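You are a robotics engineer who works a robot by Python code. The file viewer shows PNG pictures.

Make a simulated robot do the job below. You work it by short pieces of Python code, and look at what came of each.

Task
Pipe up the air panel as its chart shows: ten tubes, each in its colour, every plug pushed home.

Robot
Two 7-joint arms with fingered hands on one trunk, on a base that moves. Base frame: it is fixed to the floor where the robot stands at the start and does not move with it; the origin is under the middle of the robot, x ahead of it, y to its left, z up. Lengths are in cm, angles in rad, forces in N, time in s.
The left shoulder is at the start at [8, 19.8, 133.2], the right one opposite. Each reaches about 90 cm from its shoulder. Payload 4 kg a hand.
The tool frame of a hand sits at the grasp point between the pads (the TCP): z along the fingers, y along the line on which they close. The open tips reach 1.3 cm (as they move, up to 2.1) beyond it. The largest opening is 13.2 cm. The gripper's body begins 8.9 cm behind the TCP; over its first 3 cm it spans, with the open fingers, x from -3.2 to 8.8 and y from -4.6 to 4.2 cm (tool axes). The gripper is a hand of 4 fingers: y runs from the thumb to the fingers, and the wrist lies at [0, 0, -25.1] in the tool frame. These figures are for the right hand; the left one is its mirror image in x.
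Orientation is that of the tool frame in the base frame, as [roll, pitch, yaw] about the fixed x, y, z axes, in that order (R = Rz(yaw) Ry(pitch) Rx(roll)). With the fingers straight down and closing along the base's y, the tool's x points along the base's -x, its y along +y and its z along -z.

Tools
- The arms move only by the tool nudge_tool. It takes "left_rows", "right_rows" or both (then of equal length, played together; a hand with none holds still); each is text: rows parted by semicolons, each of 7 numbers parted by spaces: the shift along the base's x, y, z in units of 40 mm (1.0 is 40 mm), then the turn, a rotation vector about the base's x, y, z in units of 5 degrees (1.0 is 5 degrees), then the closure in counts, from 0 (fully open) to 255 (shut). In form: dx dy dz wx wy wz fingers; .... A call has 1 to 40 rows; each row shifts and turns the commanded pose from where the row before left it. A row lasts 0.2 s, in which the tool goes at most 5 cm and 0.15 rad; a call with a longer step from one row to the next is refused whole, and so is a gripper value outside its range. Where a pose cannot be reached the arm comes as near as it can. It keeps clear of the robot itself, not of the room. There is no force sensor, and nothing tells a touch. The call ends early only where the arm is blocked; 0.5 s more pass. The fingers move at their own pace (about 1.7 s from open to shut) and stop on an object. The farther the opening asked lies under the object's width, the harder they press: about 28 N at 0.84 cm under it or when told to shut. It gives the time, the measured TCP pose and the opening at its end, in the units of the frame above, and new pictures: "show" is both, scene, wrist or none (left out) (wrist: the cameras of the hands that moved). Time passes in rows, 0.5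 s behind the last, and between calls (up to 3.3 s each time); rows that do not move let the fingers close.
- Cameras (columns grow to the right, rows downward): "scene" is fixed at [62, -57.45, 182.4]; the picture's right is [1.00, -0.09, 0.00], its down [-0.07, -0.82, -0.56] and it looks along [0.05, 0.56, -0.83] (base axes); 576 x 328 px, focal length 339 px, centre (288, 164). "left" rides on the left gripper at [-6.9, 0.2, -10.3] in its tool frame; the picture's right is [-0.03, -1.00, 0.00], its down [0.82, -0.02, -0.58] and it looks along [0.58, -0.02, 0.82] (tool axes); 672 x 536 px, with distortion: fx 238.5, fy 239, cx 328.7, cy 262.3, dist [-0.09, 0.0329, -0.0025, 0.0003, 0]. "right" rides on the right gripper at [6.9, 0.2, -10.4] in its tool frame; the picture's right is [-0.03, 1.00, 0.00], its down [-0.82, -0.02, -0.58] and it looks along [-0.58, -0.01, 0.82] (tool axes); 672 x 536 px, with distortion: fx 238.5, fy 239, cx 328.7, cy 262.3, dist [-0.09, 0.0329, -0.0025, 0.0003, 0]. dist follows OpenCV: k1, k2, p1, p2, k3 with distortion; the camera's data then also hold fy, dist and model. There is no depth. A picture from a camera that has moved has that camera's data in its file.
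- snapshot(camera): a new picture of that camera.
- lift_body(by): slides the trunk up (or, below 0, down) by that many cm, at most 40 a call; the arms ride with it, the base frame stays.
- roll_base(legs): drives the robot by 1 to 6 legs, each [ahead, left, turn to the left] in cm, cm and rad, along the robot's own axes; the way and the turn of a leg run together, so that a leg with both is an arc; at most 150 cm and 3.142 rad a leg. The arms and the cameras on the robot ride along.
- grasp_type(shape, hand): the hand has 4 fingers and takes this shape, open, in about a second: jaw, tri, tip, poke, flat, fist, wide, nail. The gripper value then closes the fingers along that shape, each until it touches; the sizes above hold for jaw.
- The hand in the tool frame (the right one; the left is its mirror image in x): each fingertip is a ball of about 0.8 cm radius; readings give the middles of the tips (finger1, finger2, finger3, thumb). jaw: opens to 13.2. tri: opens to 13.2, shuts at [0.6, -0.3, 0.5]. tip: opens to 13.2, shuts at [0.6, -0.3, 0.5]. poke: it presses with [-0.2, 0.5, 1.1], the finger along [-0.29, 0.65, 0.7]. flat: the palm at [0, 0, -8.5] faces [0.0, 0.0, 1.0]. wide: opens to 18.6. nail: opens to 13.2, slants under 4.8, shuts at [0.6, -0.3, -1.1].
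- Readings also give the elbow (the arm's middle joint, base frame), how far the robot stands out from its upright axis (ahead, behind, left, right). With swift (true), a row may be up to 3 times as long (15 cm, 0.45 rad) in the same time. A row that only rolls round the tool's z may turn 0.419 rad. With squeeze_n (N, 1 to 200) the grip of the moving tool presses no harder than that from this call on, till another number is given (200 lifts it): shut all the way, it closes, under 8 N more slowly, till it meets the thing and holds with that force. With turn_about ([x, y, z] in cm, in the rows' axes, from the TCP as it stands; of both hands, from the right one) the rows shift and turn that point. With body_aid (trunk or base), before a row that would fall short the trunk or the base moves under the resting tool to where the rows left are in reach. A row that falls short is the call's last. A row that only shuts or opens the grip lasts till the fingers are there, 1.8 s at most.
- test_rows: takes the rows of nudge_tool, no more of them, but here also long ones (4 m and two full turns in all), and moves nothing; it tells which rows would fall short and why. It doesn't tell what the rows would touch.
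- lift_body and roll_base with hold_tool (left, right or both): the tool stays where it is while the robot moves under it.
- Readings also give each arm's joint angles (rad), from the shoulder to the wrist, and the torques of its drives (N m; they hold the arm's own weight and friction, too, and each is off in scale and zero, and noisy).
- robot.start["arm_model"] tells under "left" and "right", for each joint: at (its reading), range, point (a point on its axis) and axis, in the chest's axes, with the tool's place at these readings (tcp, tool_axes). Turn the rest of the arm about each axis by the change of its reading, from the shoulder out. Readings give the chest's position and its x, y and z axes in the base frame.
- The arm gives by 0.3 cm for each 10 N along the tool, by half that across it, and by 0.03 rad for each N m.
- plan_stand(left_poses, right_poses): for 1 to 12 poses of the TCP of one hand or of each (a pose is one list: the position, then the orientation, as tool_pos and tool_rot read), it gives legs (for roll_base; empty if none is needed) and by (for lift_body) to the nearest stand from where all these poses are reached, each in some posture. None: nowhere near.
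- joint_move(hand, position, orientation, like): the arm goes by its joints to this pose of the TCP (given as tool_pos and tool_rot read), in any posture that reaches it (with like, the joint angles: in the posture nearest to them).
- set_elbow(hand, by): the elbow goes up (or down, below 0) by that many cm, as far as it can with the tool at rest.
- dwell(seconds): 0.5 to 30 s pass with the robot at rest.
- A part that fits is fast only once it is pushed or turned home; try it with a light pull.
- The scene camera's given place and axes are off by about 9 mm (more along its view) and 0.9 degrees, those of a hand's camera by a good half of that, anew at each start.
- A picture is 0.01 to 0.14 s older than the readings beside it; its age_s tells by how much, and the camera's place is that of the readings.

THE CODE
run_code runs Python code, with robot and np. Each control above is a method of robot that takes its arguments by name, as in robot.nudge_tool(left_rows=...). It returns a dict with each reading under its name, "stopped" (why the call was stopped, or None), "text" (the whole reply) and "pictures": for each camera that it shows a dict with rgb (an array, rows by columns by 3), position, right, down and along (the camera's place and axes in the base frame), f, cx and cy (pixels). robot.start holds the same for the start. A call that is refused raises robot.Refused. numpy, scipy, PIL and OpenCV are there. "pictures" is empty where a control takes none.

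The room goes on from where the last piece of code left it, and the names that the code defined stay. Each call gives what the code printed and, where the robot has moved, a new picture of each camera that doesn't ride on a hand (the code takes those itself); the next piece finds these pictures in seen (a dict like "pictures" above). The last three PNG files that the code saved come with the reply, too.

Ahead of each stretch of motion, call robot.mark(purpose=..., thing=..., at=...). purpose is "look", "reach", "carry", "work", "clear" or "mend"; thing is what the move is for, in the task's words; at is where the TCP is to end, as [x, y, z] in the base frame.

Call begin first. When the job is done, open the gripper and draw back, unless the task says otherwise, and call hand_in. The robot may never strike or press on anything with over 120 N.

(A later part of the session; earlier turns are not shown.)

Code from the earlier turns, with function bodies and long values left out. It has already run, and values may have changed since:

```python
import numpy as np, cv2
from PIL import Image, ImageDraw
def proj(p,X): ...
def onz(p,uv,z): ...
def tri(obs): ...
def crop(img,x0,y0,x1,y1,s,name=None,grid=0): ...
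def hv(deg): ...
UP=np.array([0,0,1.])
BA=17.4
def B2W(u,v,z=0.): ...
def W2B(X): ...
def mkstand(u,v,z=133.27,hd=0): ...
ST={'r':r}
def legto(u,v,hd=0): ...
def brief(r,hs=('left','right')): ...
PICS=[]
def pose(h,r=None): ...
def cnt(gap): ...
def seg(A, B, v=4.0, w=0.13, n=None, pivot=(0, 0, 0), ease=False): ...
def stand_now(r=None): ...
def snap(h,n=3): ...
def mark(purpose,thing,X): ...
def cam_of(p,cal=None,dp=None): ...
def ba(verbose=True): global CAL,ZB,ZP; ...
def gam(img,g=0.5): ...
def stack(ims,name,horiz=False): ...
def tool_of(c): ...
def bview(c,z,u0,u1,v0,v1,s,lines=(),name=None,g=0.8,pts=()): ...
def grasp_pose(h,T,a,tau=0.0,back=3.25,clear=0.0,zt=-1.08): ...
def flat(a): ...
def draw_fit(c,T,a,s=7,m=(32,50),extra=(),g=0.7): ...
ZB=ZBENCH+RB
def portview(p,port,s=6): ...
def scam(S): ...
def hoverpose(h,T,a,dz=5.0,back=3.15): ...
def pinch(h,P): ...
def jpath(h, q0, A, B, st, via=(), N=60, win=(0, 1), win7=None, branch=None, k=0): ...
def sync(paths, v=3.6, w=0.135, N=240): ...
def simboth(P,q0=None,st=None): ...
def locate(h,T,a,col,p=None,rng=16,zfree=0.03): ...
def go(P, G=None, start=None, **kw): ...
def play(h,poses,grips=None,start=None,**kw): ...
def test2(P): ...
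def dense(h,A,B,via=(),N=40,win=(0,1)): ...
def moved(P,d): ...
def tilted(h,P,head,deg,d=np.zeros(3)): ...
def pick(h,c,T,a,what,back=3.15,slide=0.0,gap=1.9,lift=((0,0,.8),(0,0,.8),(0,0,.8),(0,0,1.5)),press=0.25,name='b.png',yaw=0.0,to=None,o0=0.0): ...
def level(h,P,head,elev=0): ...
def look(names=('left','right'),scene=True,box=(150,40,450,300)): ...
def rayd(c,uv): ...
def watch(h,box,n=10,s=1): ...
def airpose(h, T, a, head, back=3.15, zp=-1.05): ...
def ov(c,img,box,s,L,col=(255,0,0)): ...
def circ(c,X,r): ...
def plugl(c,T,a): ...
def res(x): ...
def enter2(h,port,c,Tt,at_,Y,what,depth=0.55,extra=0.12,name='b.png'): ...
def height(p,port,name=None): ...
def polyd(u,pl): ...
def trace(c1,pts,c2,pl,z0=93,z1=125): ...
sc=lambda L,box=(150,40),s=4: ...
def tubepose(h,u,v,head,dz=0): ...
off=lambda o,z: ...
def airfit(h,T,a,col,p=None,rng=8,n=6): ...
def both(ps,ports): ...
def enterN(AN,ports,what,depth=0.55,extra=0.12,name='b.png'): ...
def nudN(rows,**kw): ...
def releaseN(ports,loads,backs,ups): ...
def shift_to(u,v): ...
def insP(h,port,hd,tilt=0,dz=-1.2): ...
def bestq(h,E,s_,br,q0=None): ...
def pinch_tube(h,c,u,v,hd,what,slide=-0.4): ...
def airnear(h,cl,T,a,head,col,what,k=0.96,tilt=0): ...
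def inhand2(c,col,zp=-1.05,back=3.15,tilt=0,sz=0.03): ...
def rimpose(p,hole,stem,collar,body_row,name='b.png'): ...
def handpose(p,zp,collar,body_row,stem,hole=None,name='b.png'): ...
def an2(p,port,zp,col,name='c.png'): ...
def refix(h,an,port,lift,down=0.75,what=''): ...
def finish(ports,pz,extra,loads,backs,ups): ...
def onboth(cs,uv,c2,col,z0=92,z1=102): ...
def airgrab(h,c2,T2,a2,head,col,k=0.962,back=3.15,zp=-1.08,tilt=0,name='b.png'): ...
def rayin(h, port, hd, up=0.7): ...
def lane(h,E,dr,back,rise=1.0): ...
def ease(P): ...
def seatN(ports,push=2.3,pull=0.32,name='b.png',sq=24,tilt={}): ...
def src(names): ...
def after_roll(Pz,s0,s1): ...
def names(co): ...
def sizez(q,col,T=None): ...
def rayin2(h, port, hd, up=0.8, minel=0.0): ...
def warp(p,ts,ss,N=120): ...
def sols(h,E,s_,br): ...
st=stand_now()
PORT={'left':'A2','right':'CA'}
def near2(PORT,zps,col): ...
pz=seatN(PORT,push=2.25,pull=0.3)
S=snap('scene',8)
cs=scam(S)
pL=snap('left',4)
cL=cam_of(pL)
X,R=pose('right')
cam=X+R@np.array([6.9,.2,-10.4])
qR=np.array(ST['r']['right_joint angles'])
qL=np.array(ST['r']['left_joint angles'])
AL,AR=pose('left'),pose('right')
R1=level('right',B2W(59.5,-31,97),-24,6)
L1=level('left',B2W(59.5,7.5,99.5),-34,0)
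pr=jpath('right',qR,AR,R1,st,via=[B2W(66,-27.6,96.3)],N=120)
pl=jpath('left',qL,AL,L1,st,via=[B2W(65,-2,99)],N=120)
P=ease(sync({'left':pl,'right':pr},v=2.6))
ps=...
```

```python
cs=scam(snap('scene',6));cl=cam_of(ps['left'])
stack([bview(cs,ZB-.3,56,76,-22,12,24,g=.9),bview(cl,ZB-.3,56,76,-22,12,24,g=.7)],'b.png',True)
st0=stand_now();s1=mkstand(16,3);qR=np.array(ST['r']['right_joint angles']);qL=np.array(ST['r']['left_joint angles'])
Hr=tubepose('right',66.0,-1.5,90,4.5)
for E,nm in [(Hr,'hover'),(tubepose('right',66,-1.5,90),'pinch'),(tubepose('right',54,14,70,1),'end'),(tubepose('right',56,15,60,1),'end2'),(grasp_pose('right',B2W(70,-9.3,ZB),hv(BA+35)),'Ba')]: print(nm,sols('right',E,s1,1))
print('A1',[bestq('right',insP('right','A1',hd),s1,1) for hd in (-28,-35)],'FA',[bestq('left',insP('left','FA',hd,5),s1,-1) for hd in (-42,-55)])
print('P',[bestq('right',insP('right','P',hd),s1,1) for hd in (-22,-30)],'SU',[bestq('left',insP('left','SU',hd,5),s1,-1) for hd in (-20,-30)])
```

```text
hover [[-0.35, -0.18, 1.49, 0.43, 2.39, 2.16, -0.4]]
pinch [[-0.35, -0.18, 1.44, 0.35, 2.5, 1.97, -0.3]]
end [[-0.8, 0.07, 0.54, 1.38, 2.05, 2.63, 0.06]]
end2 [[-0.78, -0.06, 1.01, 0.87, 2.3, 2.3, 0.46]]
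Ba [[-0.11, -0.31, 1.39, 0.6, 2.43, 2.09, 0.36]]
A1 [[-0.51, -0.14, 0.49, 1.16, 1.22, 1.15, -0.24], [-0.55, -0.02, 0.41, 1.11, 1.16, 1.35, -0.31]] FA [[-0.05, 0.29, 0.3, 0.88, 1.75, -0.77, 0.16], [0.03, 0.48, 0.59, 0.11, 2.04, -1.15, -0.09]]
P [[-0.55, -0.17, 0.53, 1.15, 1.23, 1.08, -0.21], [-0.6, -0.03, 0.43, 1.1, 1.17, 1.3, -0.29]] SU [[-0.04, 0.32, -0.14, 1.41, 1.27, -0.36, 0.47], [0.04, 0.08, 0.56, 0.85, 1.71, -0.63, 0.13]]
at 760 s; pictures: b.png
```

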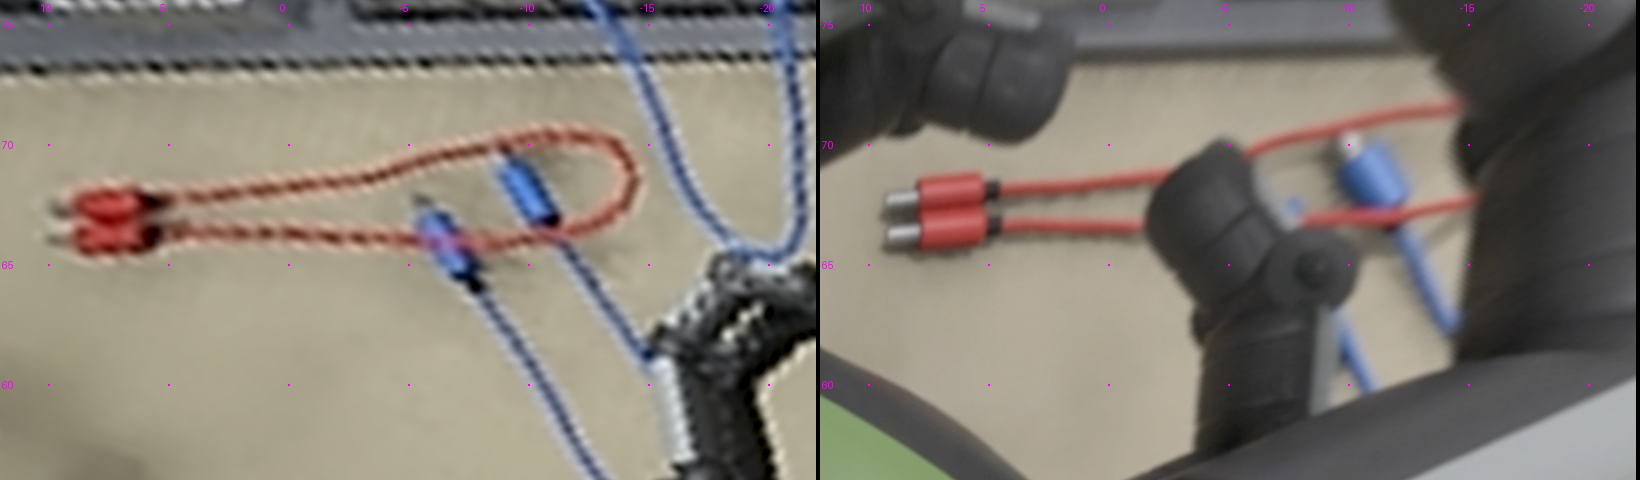

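```python
s1=mkstand(16.5,3,z=st0[3]);Hr=tubepose('right',66.0,-1.5,90,8.0);Hp=after_roll(Hr,s1,st0);print(W2B(Hp[0]))
pr=jpath('right',qR,pose('right'),Hp,st0,via=[B2W(58,-27,99)]);P=ease(sync({'right':pr}));qe=simboth(P)
if test2(P):
    mark('reach','red tube',tubepose('right',66,-1.5,90)[0]);go(P,{'right':cnt(1.0)})
    r=robot.roll_base(legs=[legto(16.5,3)]);brief(r);st=stand_now();print(W2B(np.r_[st[0],st[1],0]))
    ps=look(['right']);c=cam_of(ps['right']);bview(c,ZB,56,76,-22,12,28,g=.8,name='c.png')
```

```text
[ 59.03 -20.28  95.67]
 right 15 err 0.01 end [-0.35 -0.05  1.06  1.02  1.93  2.77 -0.86] margin [1.17 0.52 0.56 0.93 0.93 0.08 2.13] minJ6 1.37 step 0.14
    over bench, panel [ 7.7 99. ]
  arms gap min 19.2 at 2, end 19.7
['every row is in reach']
right t 764.0 at [ 59.01 -20.23  95.82] err [-0.02  0.05  0.15] 0.5 deg gap 1.01 q [-0.35 -0.08  1.16  0.93  1.99  2.7  -0.8 ]
t 766.3 stopped None base [14.59, 8.48, 0.306] chest z 132.87
left B [ 67.51  25.91 100.99] rot [-0.001, 1.567, -0.294] gap 2.31 q [ 0.65 -0.38  0.35  1.73  1.96 -1.49  0.57]
right B [66.01 -1.17 95.74] rot [3.133, -0.002, -1.268] gap 1.01 q [-0.35 -0.09  1.16  0.93  2.    2.7  -0.8 ]
[16.59  3.56  0.  ]
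at 766 s; pictures: scene, b.png, a.png, c.png
```

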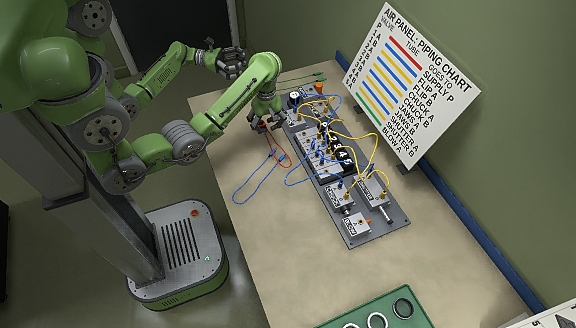

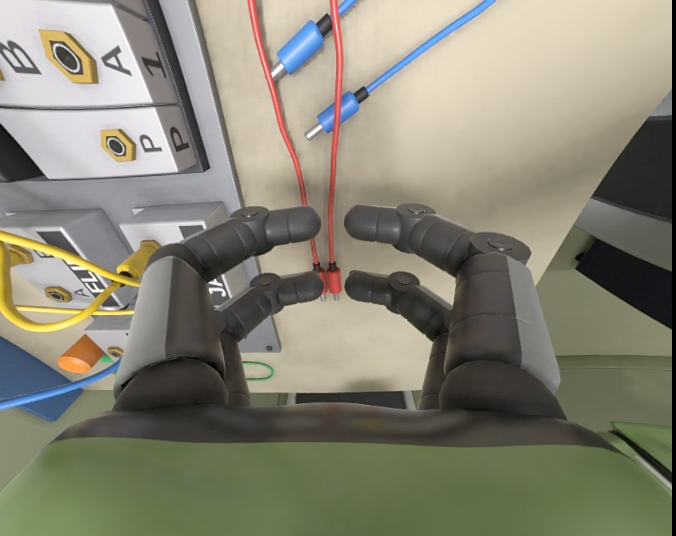

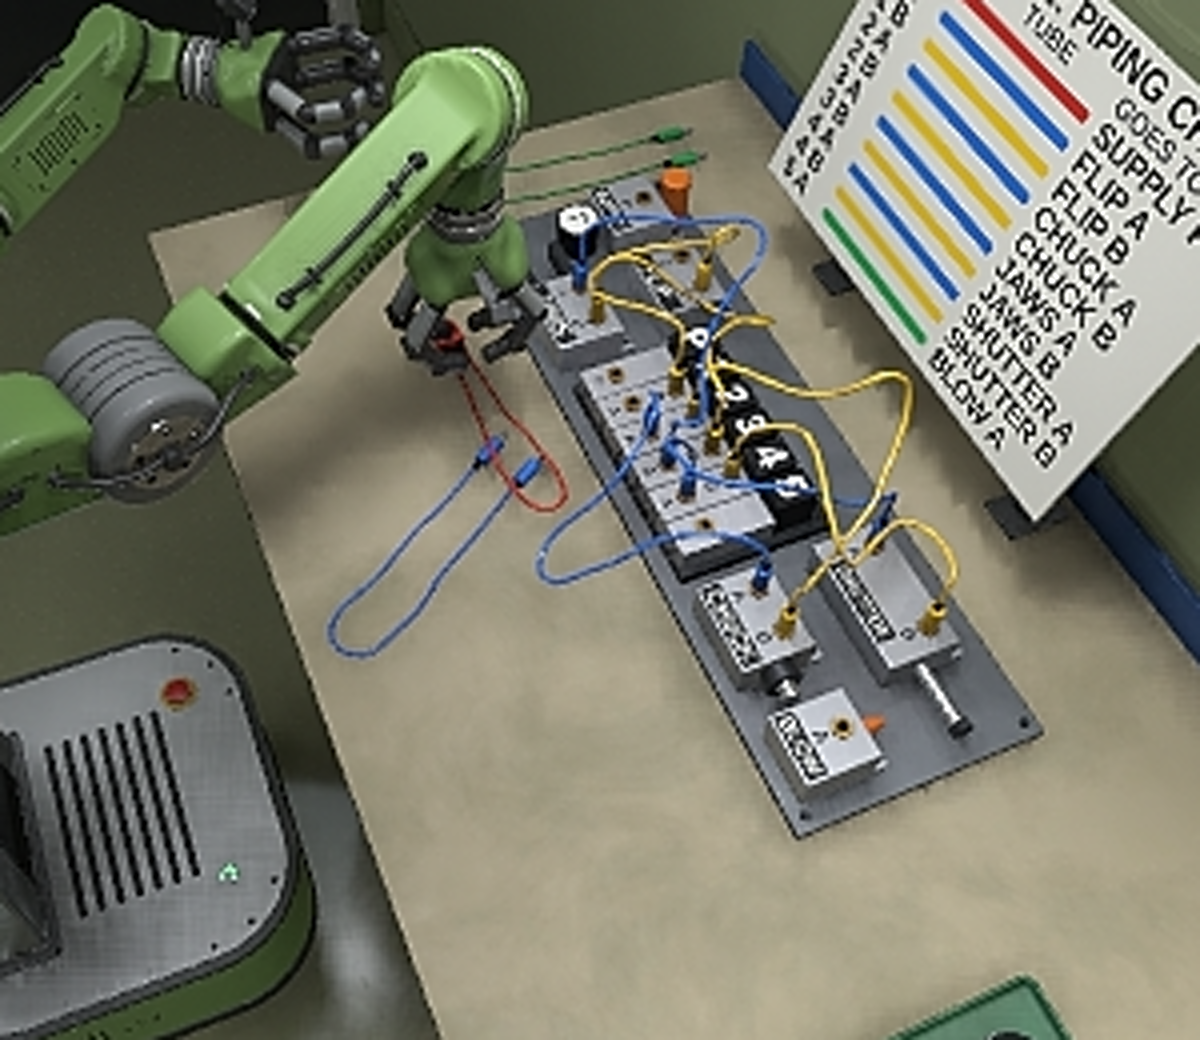

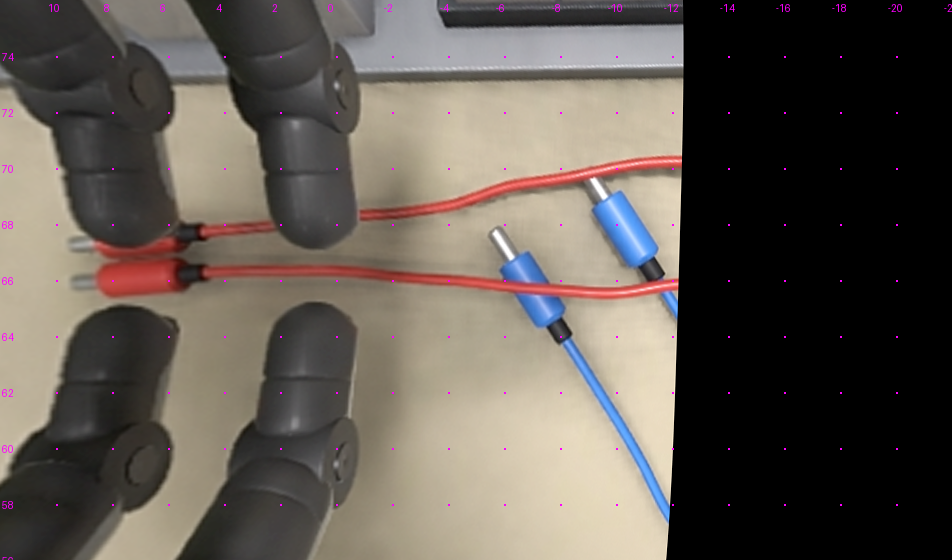

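```python
Gq,pg=pinch_tube('right',c,66.15,-1.7,85.5,'red tube',slide=0.3)
mark('carry','red tube',tubepose('right',58,14,72,.5)[0])
play('right',[moved(Gq,UP*z) for z in (.8,1.8,3,3.8)],start=Gq)
p=snap('right',2);stack([Image.fromarray(gam(q['rgb'],.7).astype(np.uint8)) for q in (pg,p)],'b.png',True);crop(snap('scene')['rgb'],200,70,330,190,7).save('a.png')
```

```text
right t 769.0 at [65.79 -1.66 87.85] err [-0.06  0.02  0.43] 0.5 deg gap 0.01 q [-0.34 -0.06  0.86  1.08  2.24  2.39 -0.48]
[[1.76, 0.82, -1.02], [-1.77, 0.64, -0.91], [-1.83, -0.95, -1.05], [1.92, -0.9, -1.06]]
right t 770.5 at [65.84 -1.73 91.48] err [-0.01 -0.05  0.26] 0.2 deg gap 0.01 q [-0.34 -0.08  0.99  1.04  2.14  2.53 -0.59]
at 771 s; pictures: scene, b.png, a.png
```

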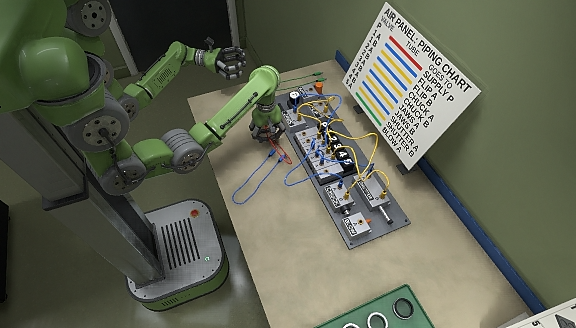

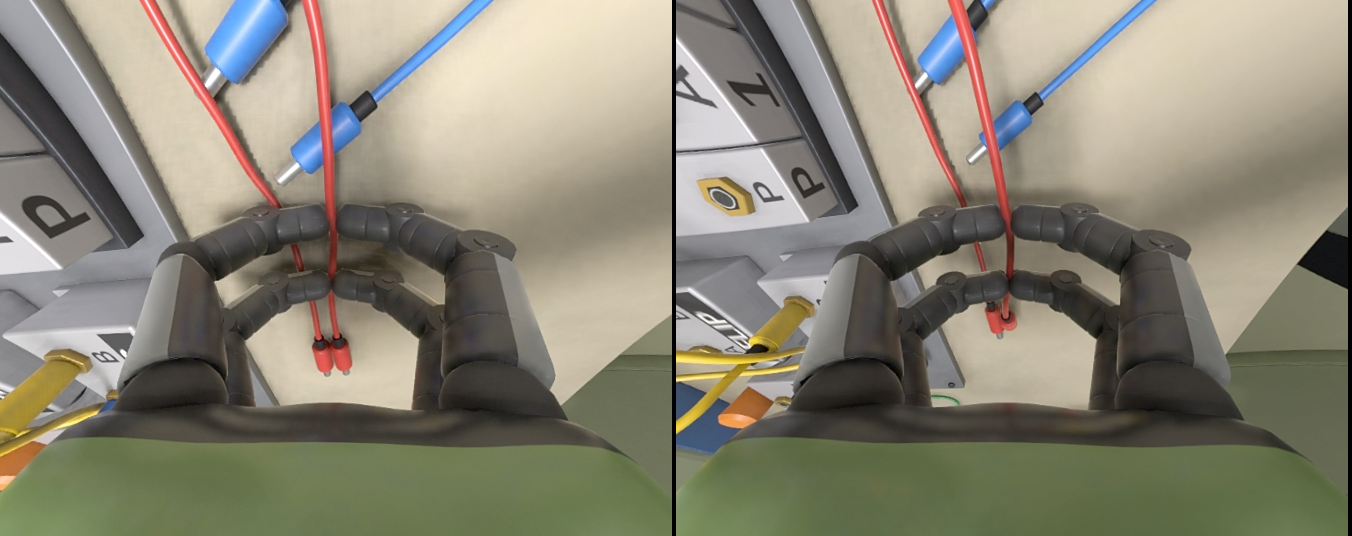

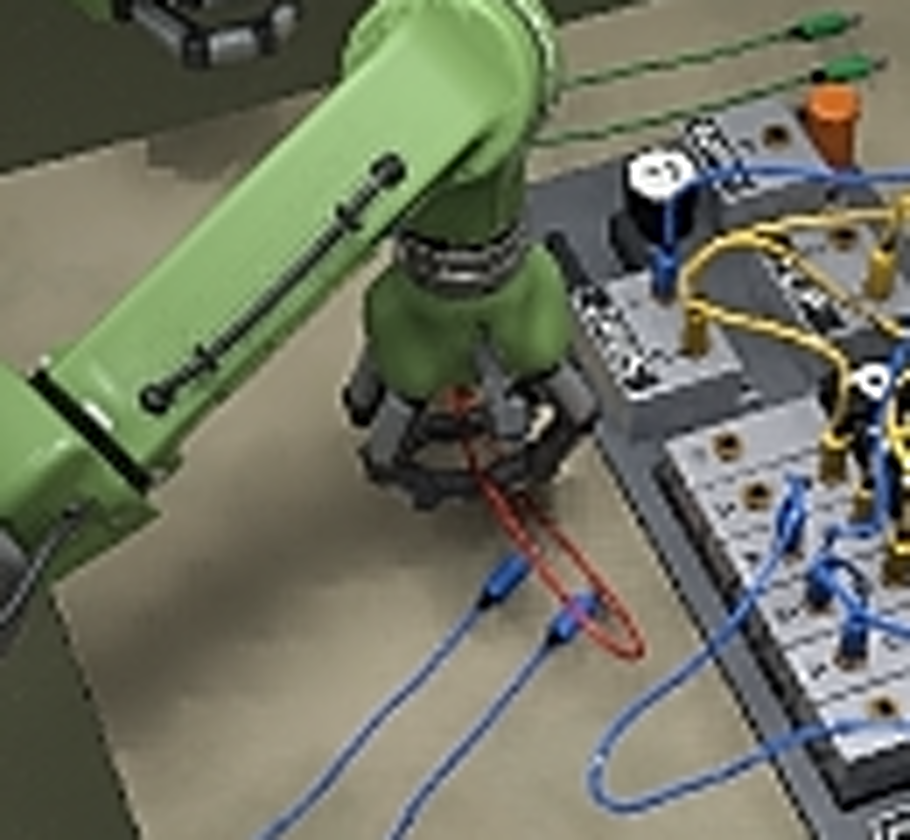

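```python
qR=np.array(ST['r']['right_joint angles']);A=moved(Gq,UP*3.8);Ed=tubepose('right',57.5,14.5,74,0.9)
vi=[pinch('right',tubepose('right',u,v,hd,dz)) for u,v,hd,dz in [(65.4,5,84,4),(62.8,11.5,80,3.8)]]
pr=jpath('right',qR,A,Ed,st,via=vi,win=(.3,1));P=ease(sync({'right':pr},v=2.0));simboth(P)
if test2(P):
    go(P,start={'right':A});ps=look(['right','left']);c=cam_of(ps['right'])
```

```text
right 12 err 0.01 end [-0.75  0.05  0.74  1.13  2.19  2.46  0.08] margin [1.12 1.11 0.69 0.93 0.68 0.34 2.42] minJ6 2.46 step 0.09
    over bench, panel [ 0.6 99. ]
  arms gap min 3.8 at 11, end 3.8
['every row is in reach']
right t 773.4 at [57.33 14.44 88.64] err [-0.17 -0.06  0.07] 0.2 deg gap 0.01 q [-0.75  0.04  0.74  1.14  2.18  2.47  0.07]
at 774 s; pictures: scene, b.png, a.png
```

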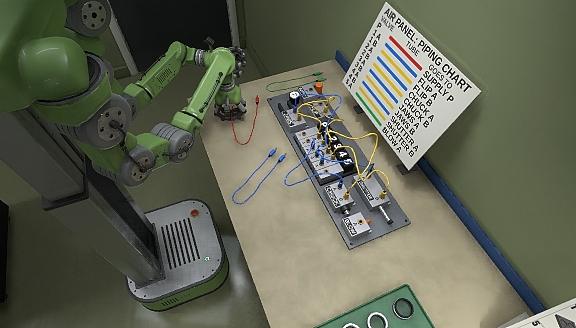

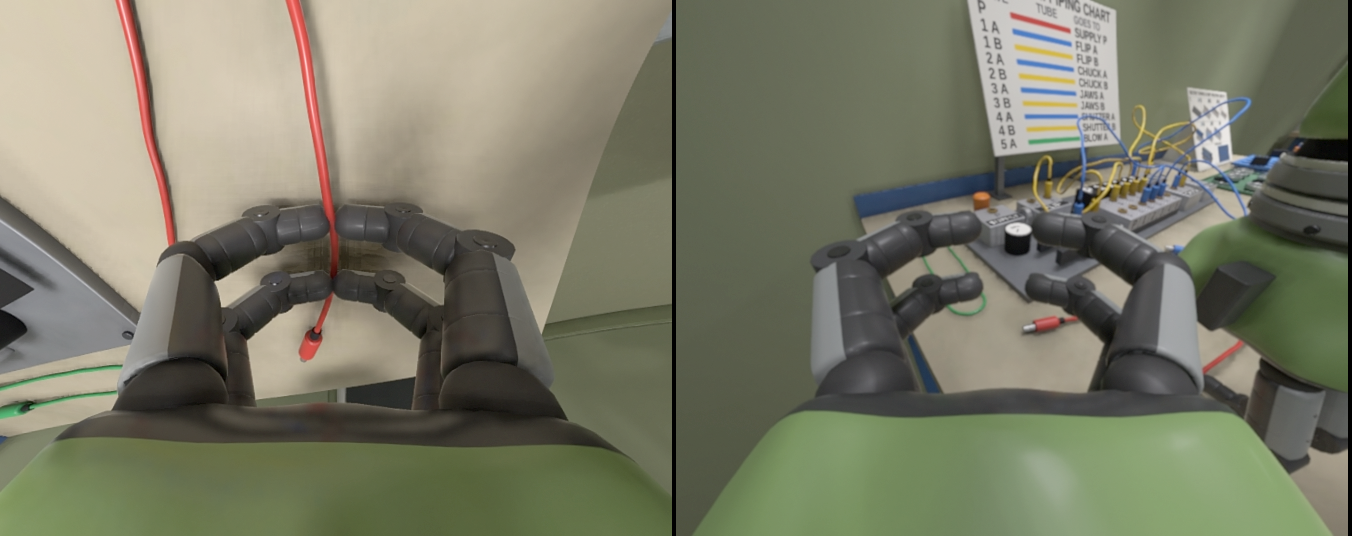

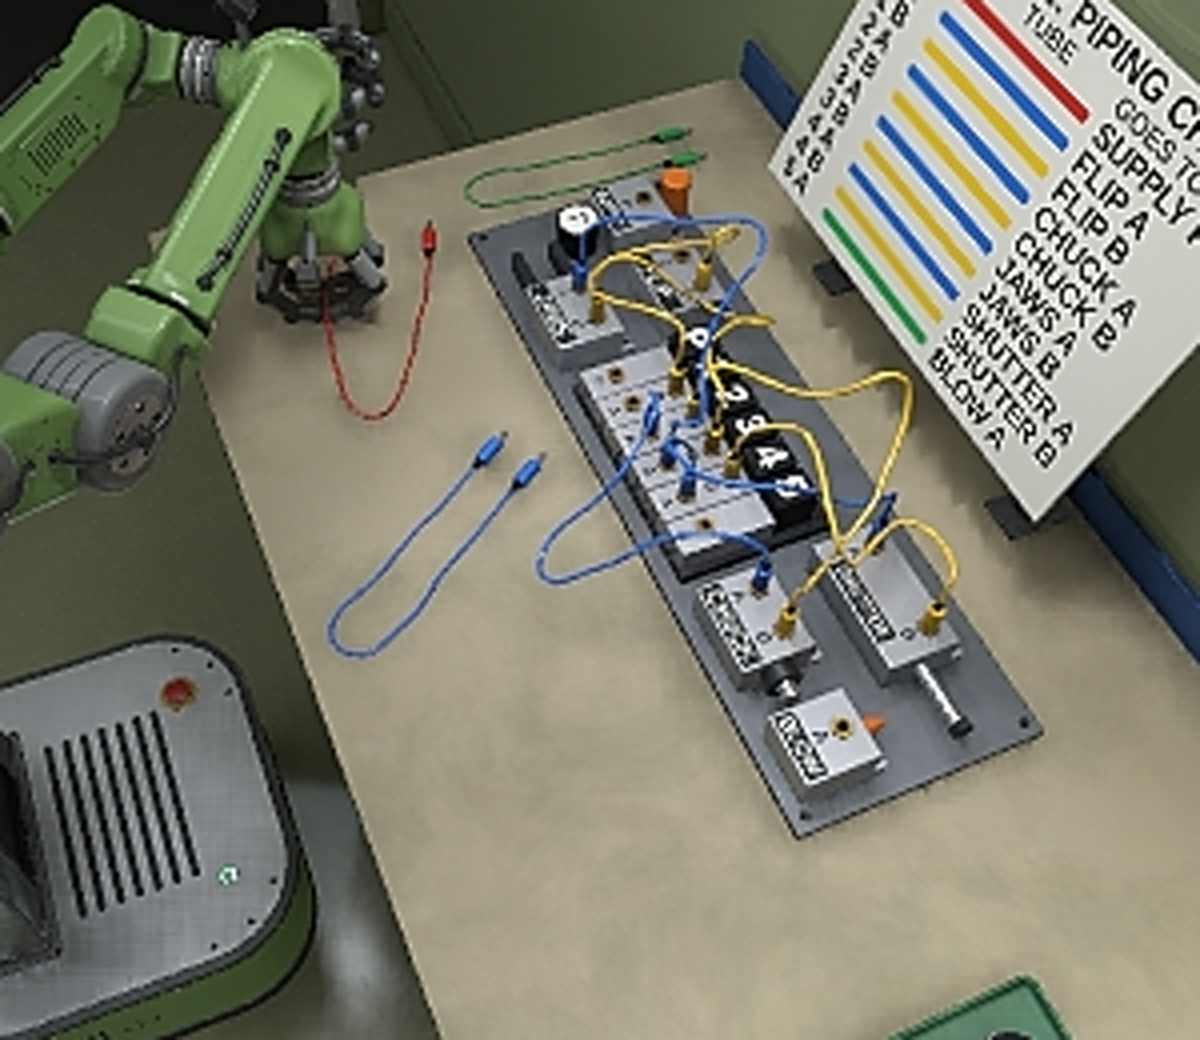

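```python
qR=np.array(ST['r']['right_joint angles']);qL=np.array(ST['r']['left_joint angles']);A=tool_of(c)
Tb,ab=B2W(67.9,-5.7,ZB),hv(BA+33);H=hoverpose('right',Tb,ab,dz=4.3);G=grasp_pose('right',Tb,ab,back=3.15)
A1=moved(A,UP*2.6);WL=level('left',B2W(62,8.5,98),-54,0)
pr=jpath('right',qR,A1,H,st,via=[B2W(61,5,94.5)],N=120);pl=jpath('left',qL,pose('left'),WL,st,N=120)
P=ease(sync({'right':pr,'left':warp(pl,[0,.3,1],[0,0,1])}))
P={'right':[A,A,moved(A,UP*.9),A1]+P['right'],'left':[pose('left')]*4+P['left']};qe=simboth(P)
if test2(P):
    mark('clear','red tube',A1[0]);Pa={h:P[h] for h in P}
    mark('reach','blue tube for 1A to FLIP A',G[0]);go(P,{'right':cnt(1.9)},start={'right':A})
    p=snap('right',4);c,T,a=locate('right',Tb,ab,'b',p=p,rng=14)
    stack([draw_fit(c,T,a,s=5,m=(60,53)),Image.fromarray(gam(p['rgb'],.7).astype(np.uint8))],'b.png',True)
```

```text
right 13 err 0.02 end [-0.2  -0.2   0.98  1.24  1.98  2.72  0.03] margin [1.12 0.9  0.65 1.08 0.68 0.13 2.93] minJ6 2.47 step 0.10
    over bench, panel [ 0.6 99. ]
 left 13 err 0.00 end [ 0.2  -0.48  0.33  1.8   1.92 -1.36  0.47] margin [1.22 0.67 0.78 0.76 0.9  1.38 2.43] minJ6 1.36 step 0.08
    over bench, panel [ 6.5 99. ]
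  arms gap min 3.8 at 2, end 8.5; plugs apart max 18.9
['every row is in reach']
right t 778.0 at [63.74 -8.19 92.4 ] err [-0.01  0.2   0.43] 0.3 deg gap 1.98 q [-0.21 -0.26  1.11  1.14  2.04  2.64  0.1 ]
left t 778.0 at [62.54  7.59 99.66] err [-0.05 -0.11 -0.14] 0.2 deg gap 2.31 q [ 0.21 -0.46  0.28  1.83  1.92 -1.36  0.47]
right plug tip [67.67 -5.61 88.59] head 32.8 [-0.02  0.28 -0.12 -0.08  0.19 -0.11]
at 778 s; pictures: scene, b.png
```

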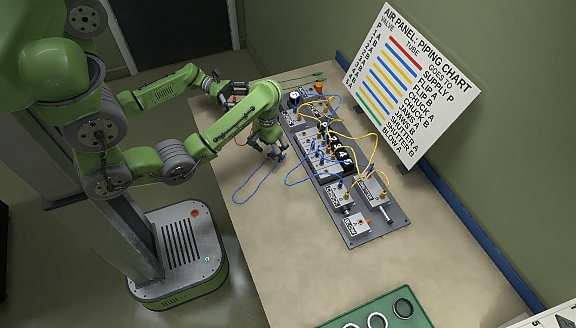

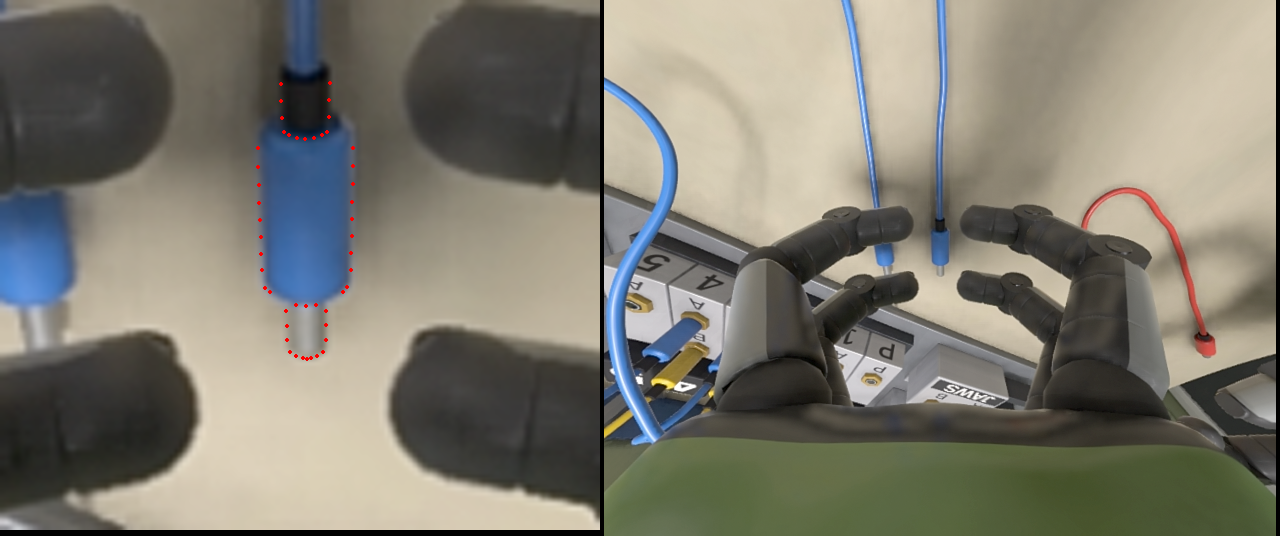

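```python
U=level('right',B2W(63.5,-7,133.5),-18,30)
c,Tt,at_=pick('right',c,T,a,'blue tube for 1A to FLIP A',slide=1.05,o0=0.25,gap=1.95,to=U[0])
```

```text
right t 781.4 at [63.05 -7.41 87.76] err [ 0.11 -0.01  0.34] 0.2 deg gap 0.53 q [-0.23 -0.22  0.9   1.24  2.18  2.47  0.26]
 tq [-0.71, 6.72, 8.52, 3.56, 0.05, 0.07, -0.03] tips [[1.85, 0.68, -1.2], [-1.82, 1.33, -1.1], [-1.8, -1.48, -1.07], [1.88, -0.95, -1.05]]
right t 782.9 None at B [63.   -7.41 91.39] gap 0.46 tq [-0.47, 9.56, 11.92, 5.46, 0.03, 0.03, 0.0]
 tips [[1.79, 0.59, -1.1], [-1.78, 1.18, -1.15], [-1.86, -1.34, -1.09], [1.88, -0.95, -1.05]]
 in hand [-4.92  0.07 -0.99] [-1.    0.03 -0.01] [ 0.19  0.15 -0.22  0.04 -0.09  0.08]
at 783 s; pictures: scene, b.png
```

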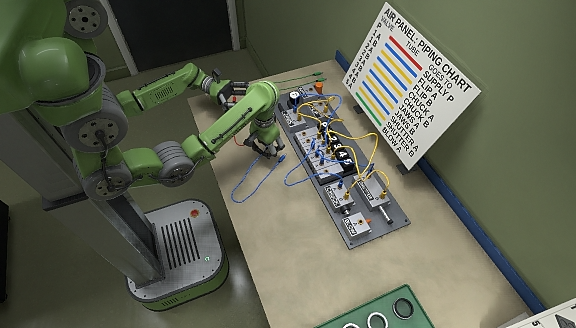

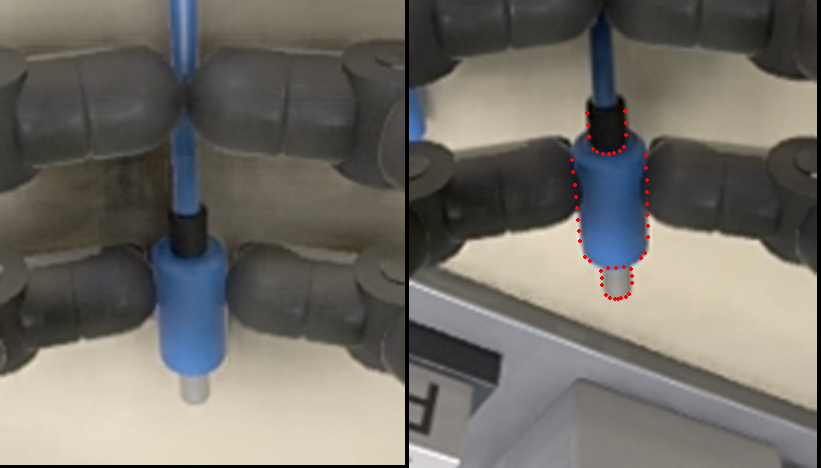

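```python
qR=np.array(ST['r']['right_joint angles']);A=tool_of(c);U=level('right',B2W(64,-8,133.5),-18,30);U0=moved(U,-UP*10)
pr=jpath('right',qR,A,U0,st,via=[B2W(63.5,-8.5,103),B2W(63,-9,114)],win=(.1,1))
P=sync({'right':pr},v=3.2,w=0.14);P['right']+=seg(U0,U,v=1.1);P=ease(P);qe=simboth(P)
if test2(P):
    mark('carry','blue tube for 1A to FLIP A',U[0]);go(P,start={'right':A});ps=look()
```

```text
right 30 err 0.01 end [-0.61 -0.19  1.66  1.42  1.32  2.5  -2.34] margin [1.25 0.31 0.   0.96 0.81 0.24 0.66] minJ6 2.11 step 0.13
    over bench, panel [ 6.1 99. ]
  arms gap min 8.5 at 0, end 23.2
['every row is in reach']
right t 789.2 at [ 65.81  -8.17 134.65] err [0.13 0.37 0.09] 0.4 deg gap 0.46 q [-0.62 -0.07  1.55  1.47  1.22  2.61 -2.47]
at 791 s; pictures: scene, b.png, a.png
```

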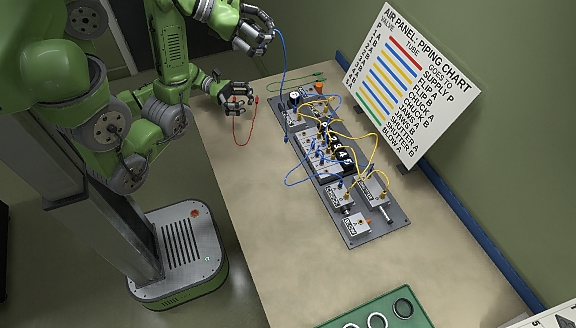

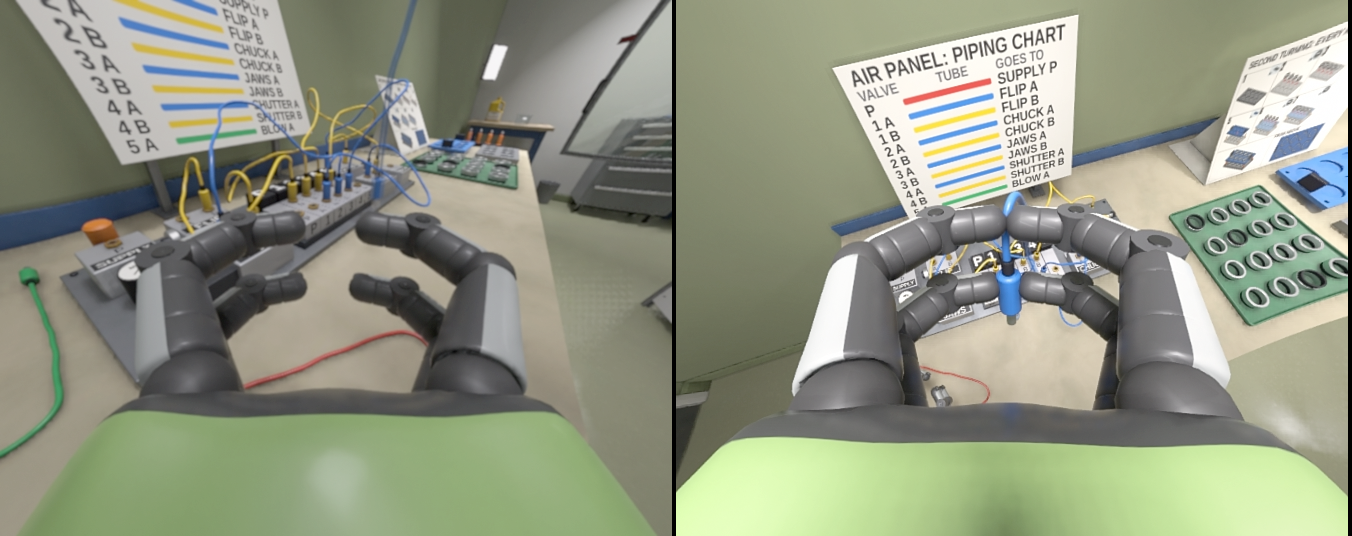

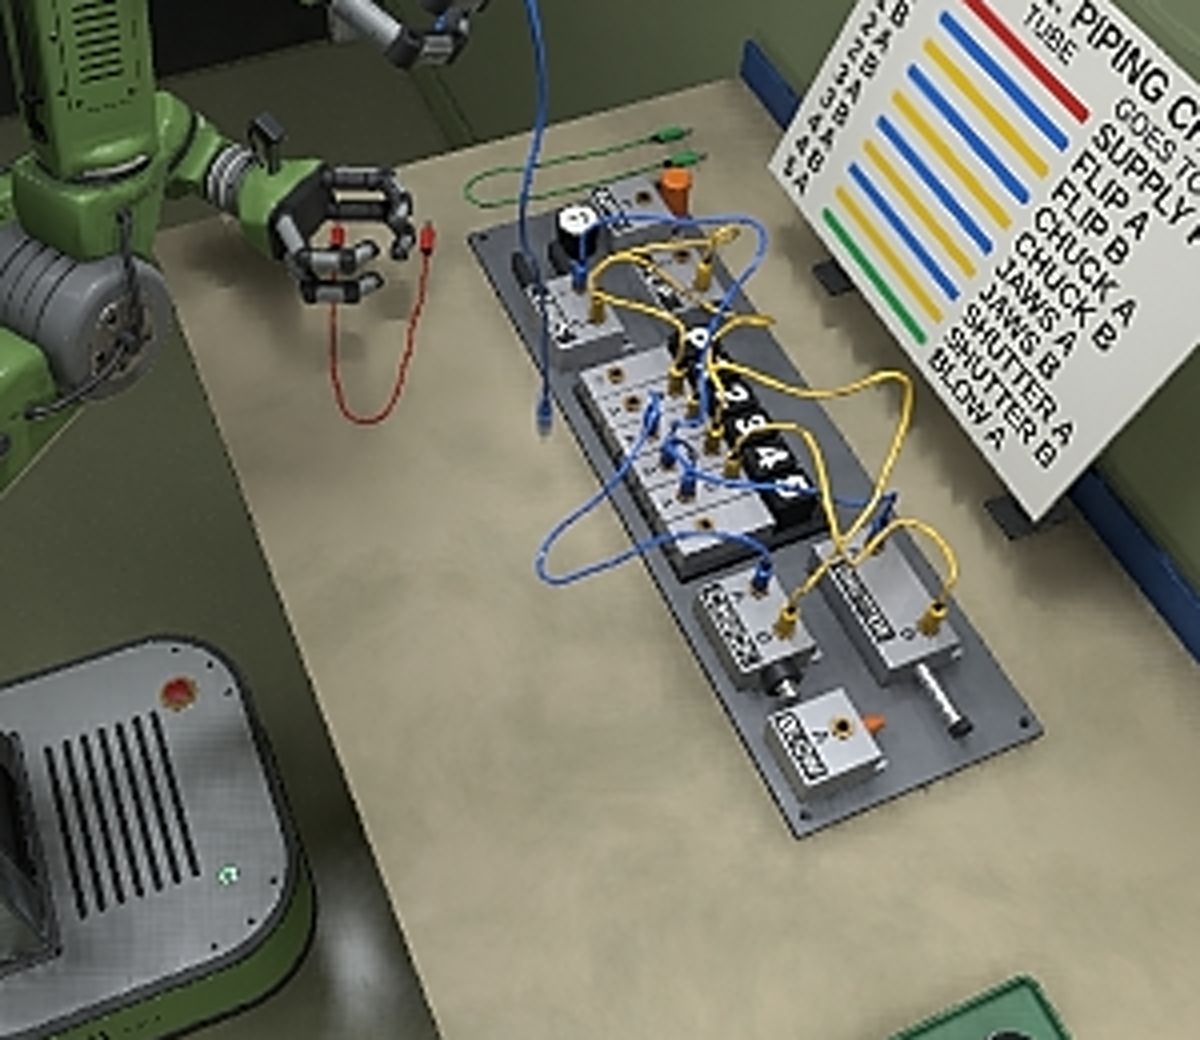

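```python
S=snap('scene',14);cs=scam(S);p=snap('left',14);cl=cam_of(p)
im=np.asarray(S['rgb'],float)[137:152,279:292];w_=np.clip(im[...,2]-im[...,0]-14,0,None);yy,xx=np.mgrid[137:152,279:292];uv=((w_*xx).sum()/w_.sum(),(w_*yy).sum()/w_.sum())
stack([crop(S['rgb'],272,130,300,160,14,grid=5),crop(gam(p['rgb'],.7),355,160,410,215,8,grid=5)],'a.png',True);print(uv,W2B(onz(cs,uv,96.3)),proj(cl,onz(cs,uv,96.3)))
M=onz(cs,uv,96.3);T1=M-UP*2.5
Gl=airpose('left',T1,-UP,-56);A=tool_of(cl);f_=flat(Gl[1][:,2]);N1=moved(Gl,-f_*5)
P=ease(sync({'left':dense('left',A,N1,via=[pinch('left',Gl)-f_*12+UP*.6])},v=3.0));simboth(P);ok=test2(P)
```

```text
(np.float64(285.05232558139534), np.float64(142.84883720930233)) [ 69.07 -10.27  96.3 ] [369.3  195.57]
 left 7 err 0.02 end [-0.32 -0.3   0.33  1.62  1.67 -0.77  0.32] margin [1.55 0.64 0.79 0.76 1.   1.63 2.57] minJ6 0.77 step 0.13
    over bench, panel [ 5.4 99. ]
  arms gap min 18.5 at 3, end 19.8
['every row is in reach']
at 799 s; pictures: scene, a.png
```

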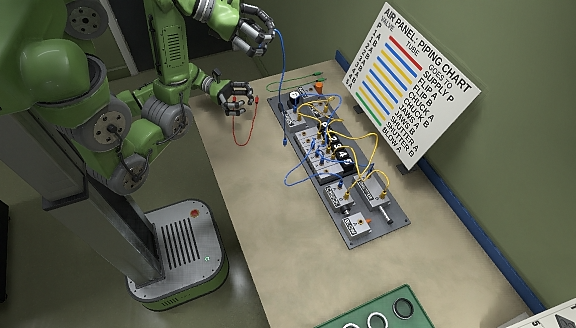

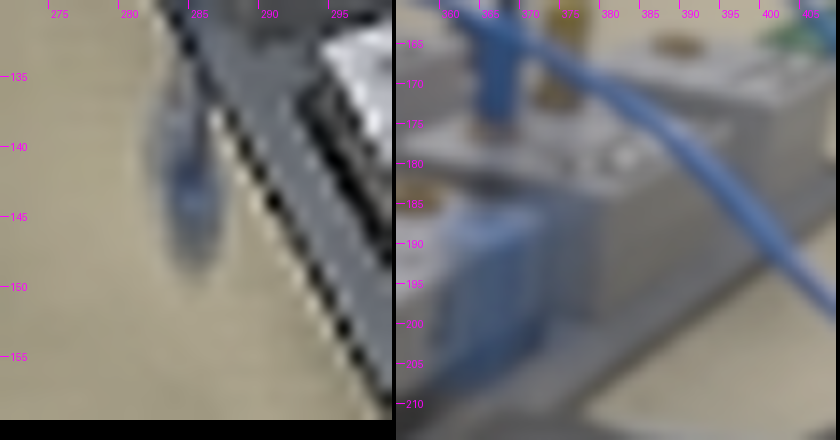

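```python
mark('reach','second blue plug, for FLIP A',Gl[0]);go(P,start={'left':A})
ST['r']=robot.dwell(seconds=30)
fr=watch('left',(295,200,365,300),n=8,s=2)
cl,T2,a2,p=airfit('left',T1,-UP,'b',n=12,rng=14);o=np.array(cl['position']);print(W2B(T2),W2B(a2),'k for first %.3f'%(np.linalg.norm(T1+UP*2.5-o)/np.linalg.norm(T2-a2*2.5-o)));draw_fit(cl,T2,a2,s=6).save('c.png')
```

```text
left t 800.6 at [66.92 -7.06 99.2 ] err [ 0.06 -0.07  0.45] 0.5 deg gap 2.31 q [-0.32 -0.31  0.34  1.63  1.66 -0.75  0.33]
[ 68.92 -10.12  93.65] [-0.04  0.09 -1.  ] k for first 0.994
at 831 s; pictures: scene, b.png, c.png
```

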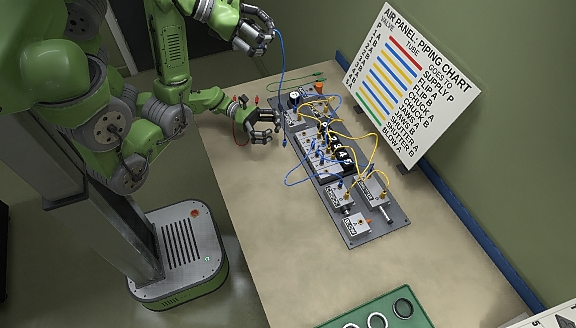

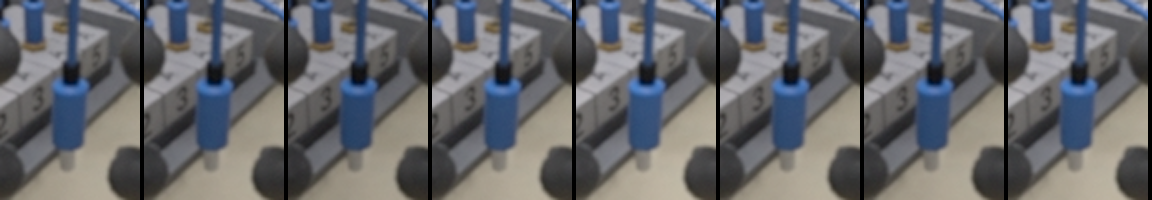

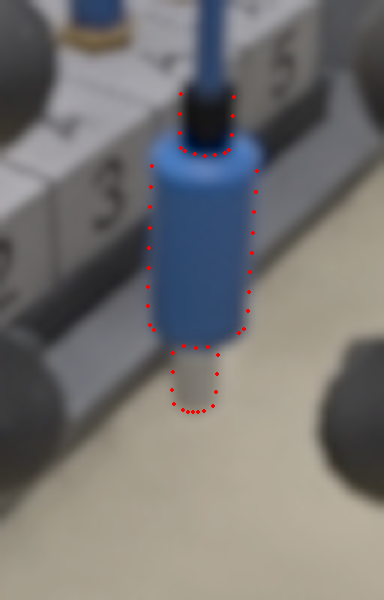

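```python
cF,TF,aF=cl,T2,a2
c2,T2,a2=airnear('left',cl,T2,a2,-56,'b','second blue plug, for FLIP A',k=0.975)
o=np.array(c2['position']);M2=T2-a2*2.5
Mt=tri([(cF,proj(cF,TF-aF*2.5)),(c2,proj(c2,M2))]);print('parallax',W2B(Mt[0]),Mt[1],'k',np.linalg.norm(Mt[0]-o)/np.linalg.norm(M2-o))
S=snap('scene',6);cs=scam(S)
stack([ov(cs,gam(S['rgb'],.8),(270,126,298,154),14,plugl(cs,o+(M2-o)*k_+a2*2.5,a2)+[circ(cs,tool_of(c2)[0]+tool_of(c2)[1]@np.array(t_),.8) for t_ in ST['r']['left_fingertips']]) for k_ in (.94,.97,1.0)],'a.png',True)
```

```text
['every row is in reach']
left t 831.6 at [68.34 -9.52 98.74] err [-0.1  -0.02 -0.04] 0.4 deg gap 2.31 q [-0.37 -0.26  0.37  1.56  1.53 -0.72  0.42]
axis [-0.04  0.09 -1.  ] size [68.91 -9.91 93.68] first [68.76 -9.91 93.89] k for first 0.956
parallax [68.69 -9.74 96.59] [array([-0.7, -0.1]), array([0.8, 0.1])] k 0.9332462018629277
at 832 s; pictures: scene, b.png, a.png
```

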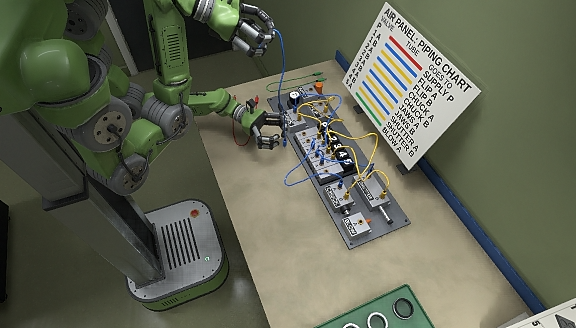

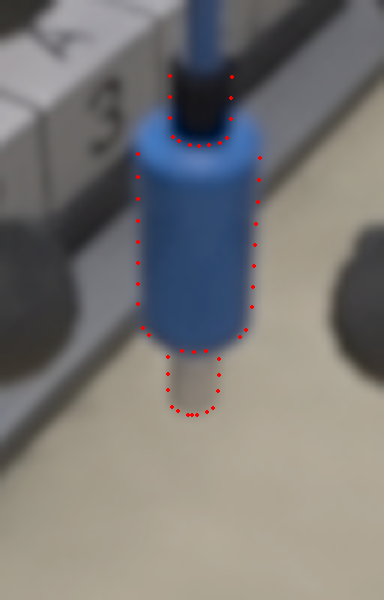

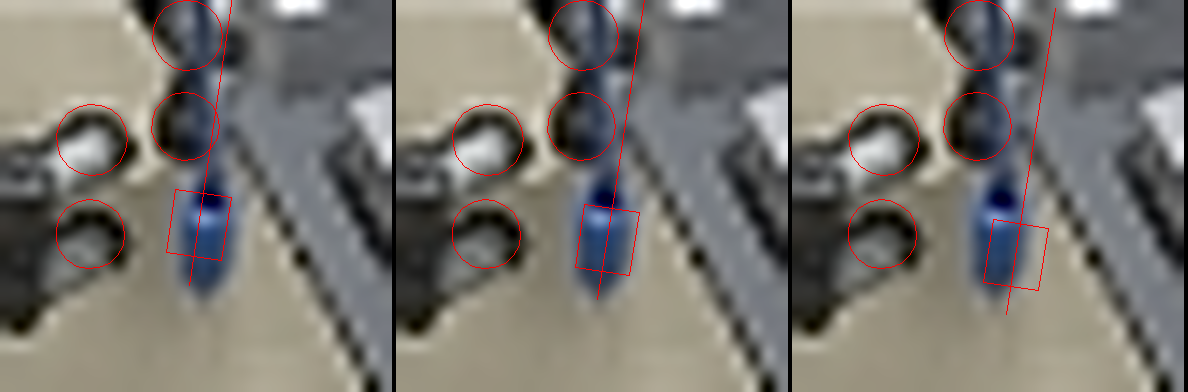

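```python
p=airgrab('left',c2,T2,a2,-56,'b',k=0.963,zp=-0.68);print(*sizez(p,'b'))
```

```text
left t 834.1 at [ 69.41 -10.77  98.66] err [ 0.05 -0.08 -0.05] 0.3 deg gap 0.28 q [-0.4  -0.22  0.38  1.52  1.5  -0.7   0.44]
[[-1.84, 0.57, -0.99], [1.8, 1.2, -1.07], [1.82, -1.22, -1.08], [-1.96, -0.9, -1.01]]
[ 4.65  0.15 -1.04] [1.   0.04 0.  ] [ 0.17  0.34  0.02 -0.05  0.12  0.03]
[ 1.8   0.01 -0.71] [ 1.    0.04 -0.03] [ 0.06  0.29 -0.13  0.03 -0.08  0.09]
at 835 s; pictures: scene, b.png
```

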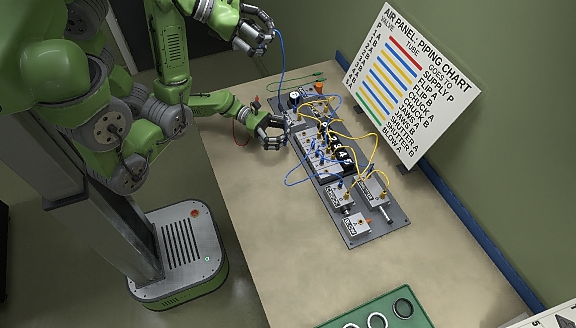

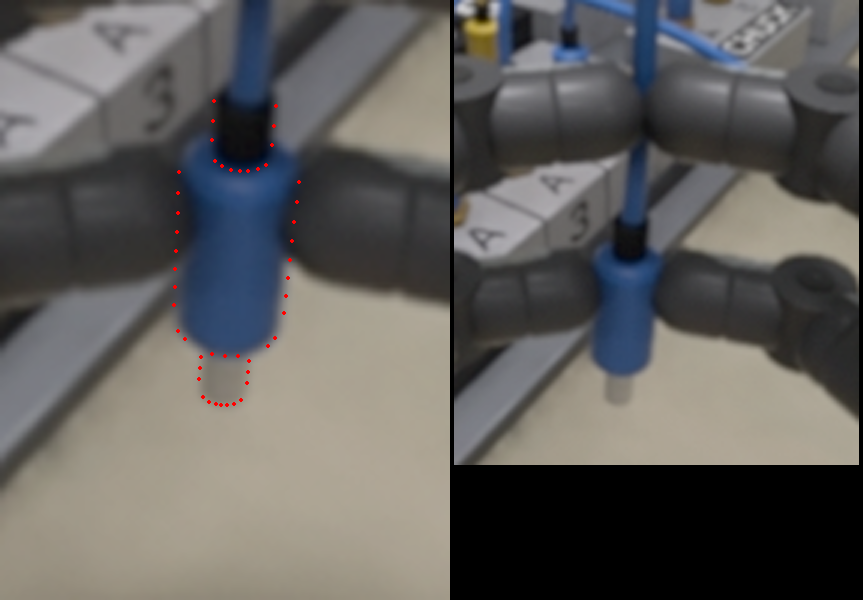

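```python
q=[x for x in PICS if x.get('hand')=='left' and abs(x['t']-774)<1.5][-1];cq=cam_of(q);cs=scam(snap('scene',4))
stack([crop(gam(q['rgb'],.7),285,175,385,275,6,grid=10),crop(snap('scene',4)['rgb'],275,75,345,135,10,grid=5)],'b.png',True)
g=tri([(cq,(342,231.5)),(cs,sc([(578,217)])[0])]);print(W2B(g[0]),g[1])
q2=[x for x in PICS if x.get('hand')=='left' and abs(x['t']-589.8)<1][-1];c2_=cam_of(q2)
q3=[x for x in PICS if x.get('hand')=='left' and abs(x['t']-757.3)<1][-1];c3_=cam_of(q3)
stack([portview(q3,'FA',7),bview(c3_,ZP,82,96,-4,12,36,g=.7)],'c.png',True)
```

```text
[82.17 13.15 92.44] [array([-1. , -1.2]), array([-0.3,  0.5])]
at 838 s; pictures: b.png, c.png
```

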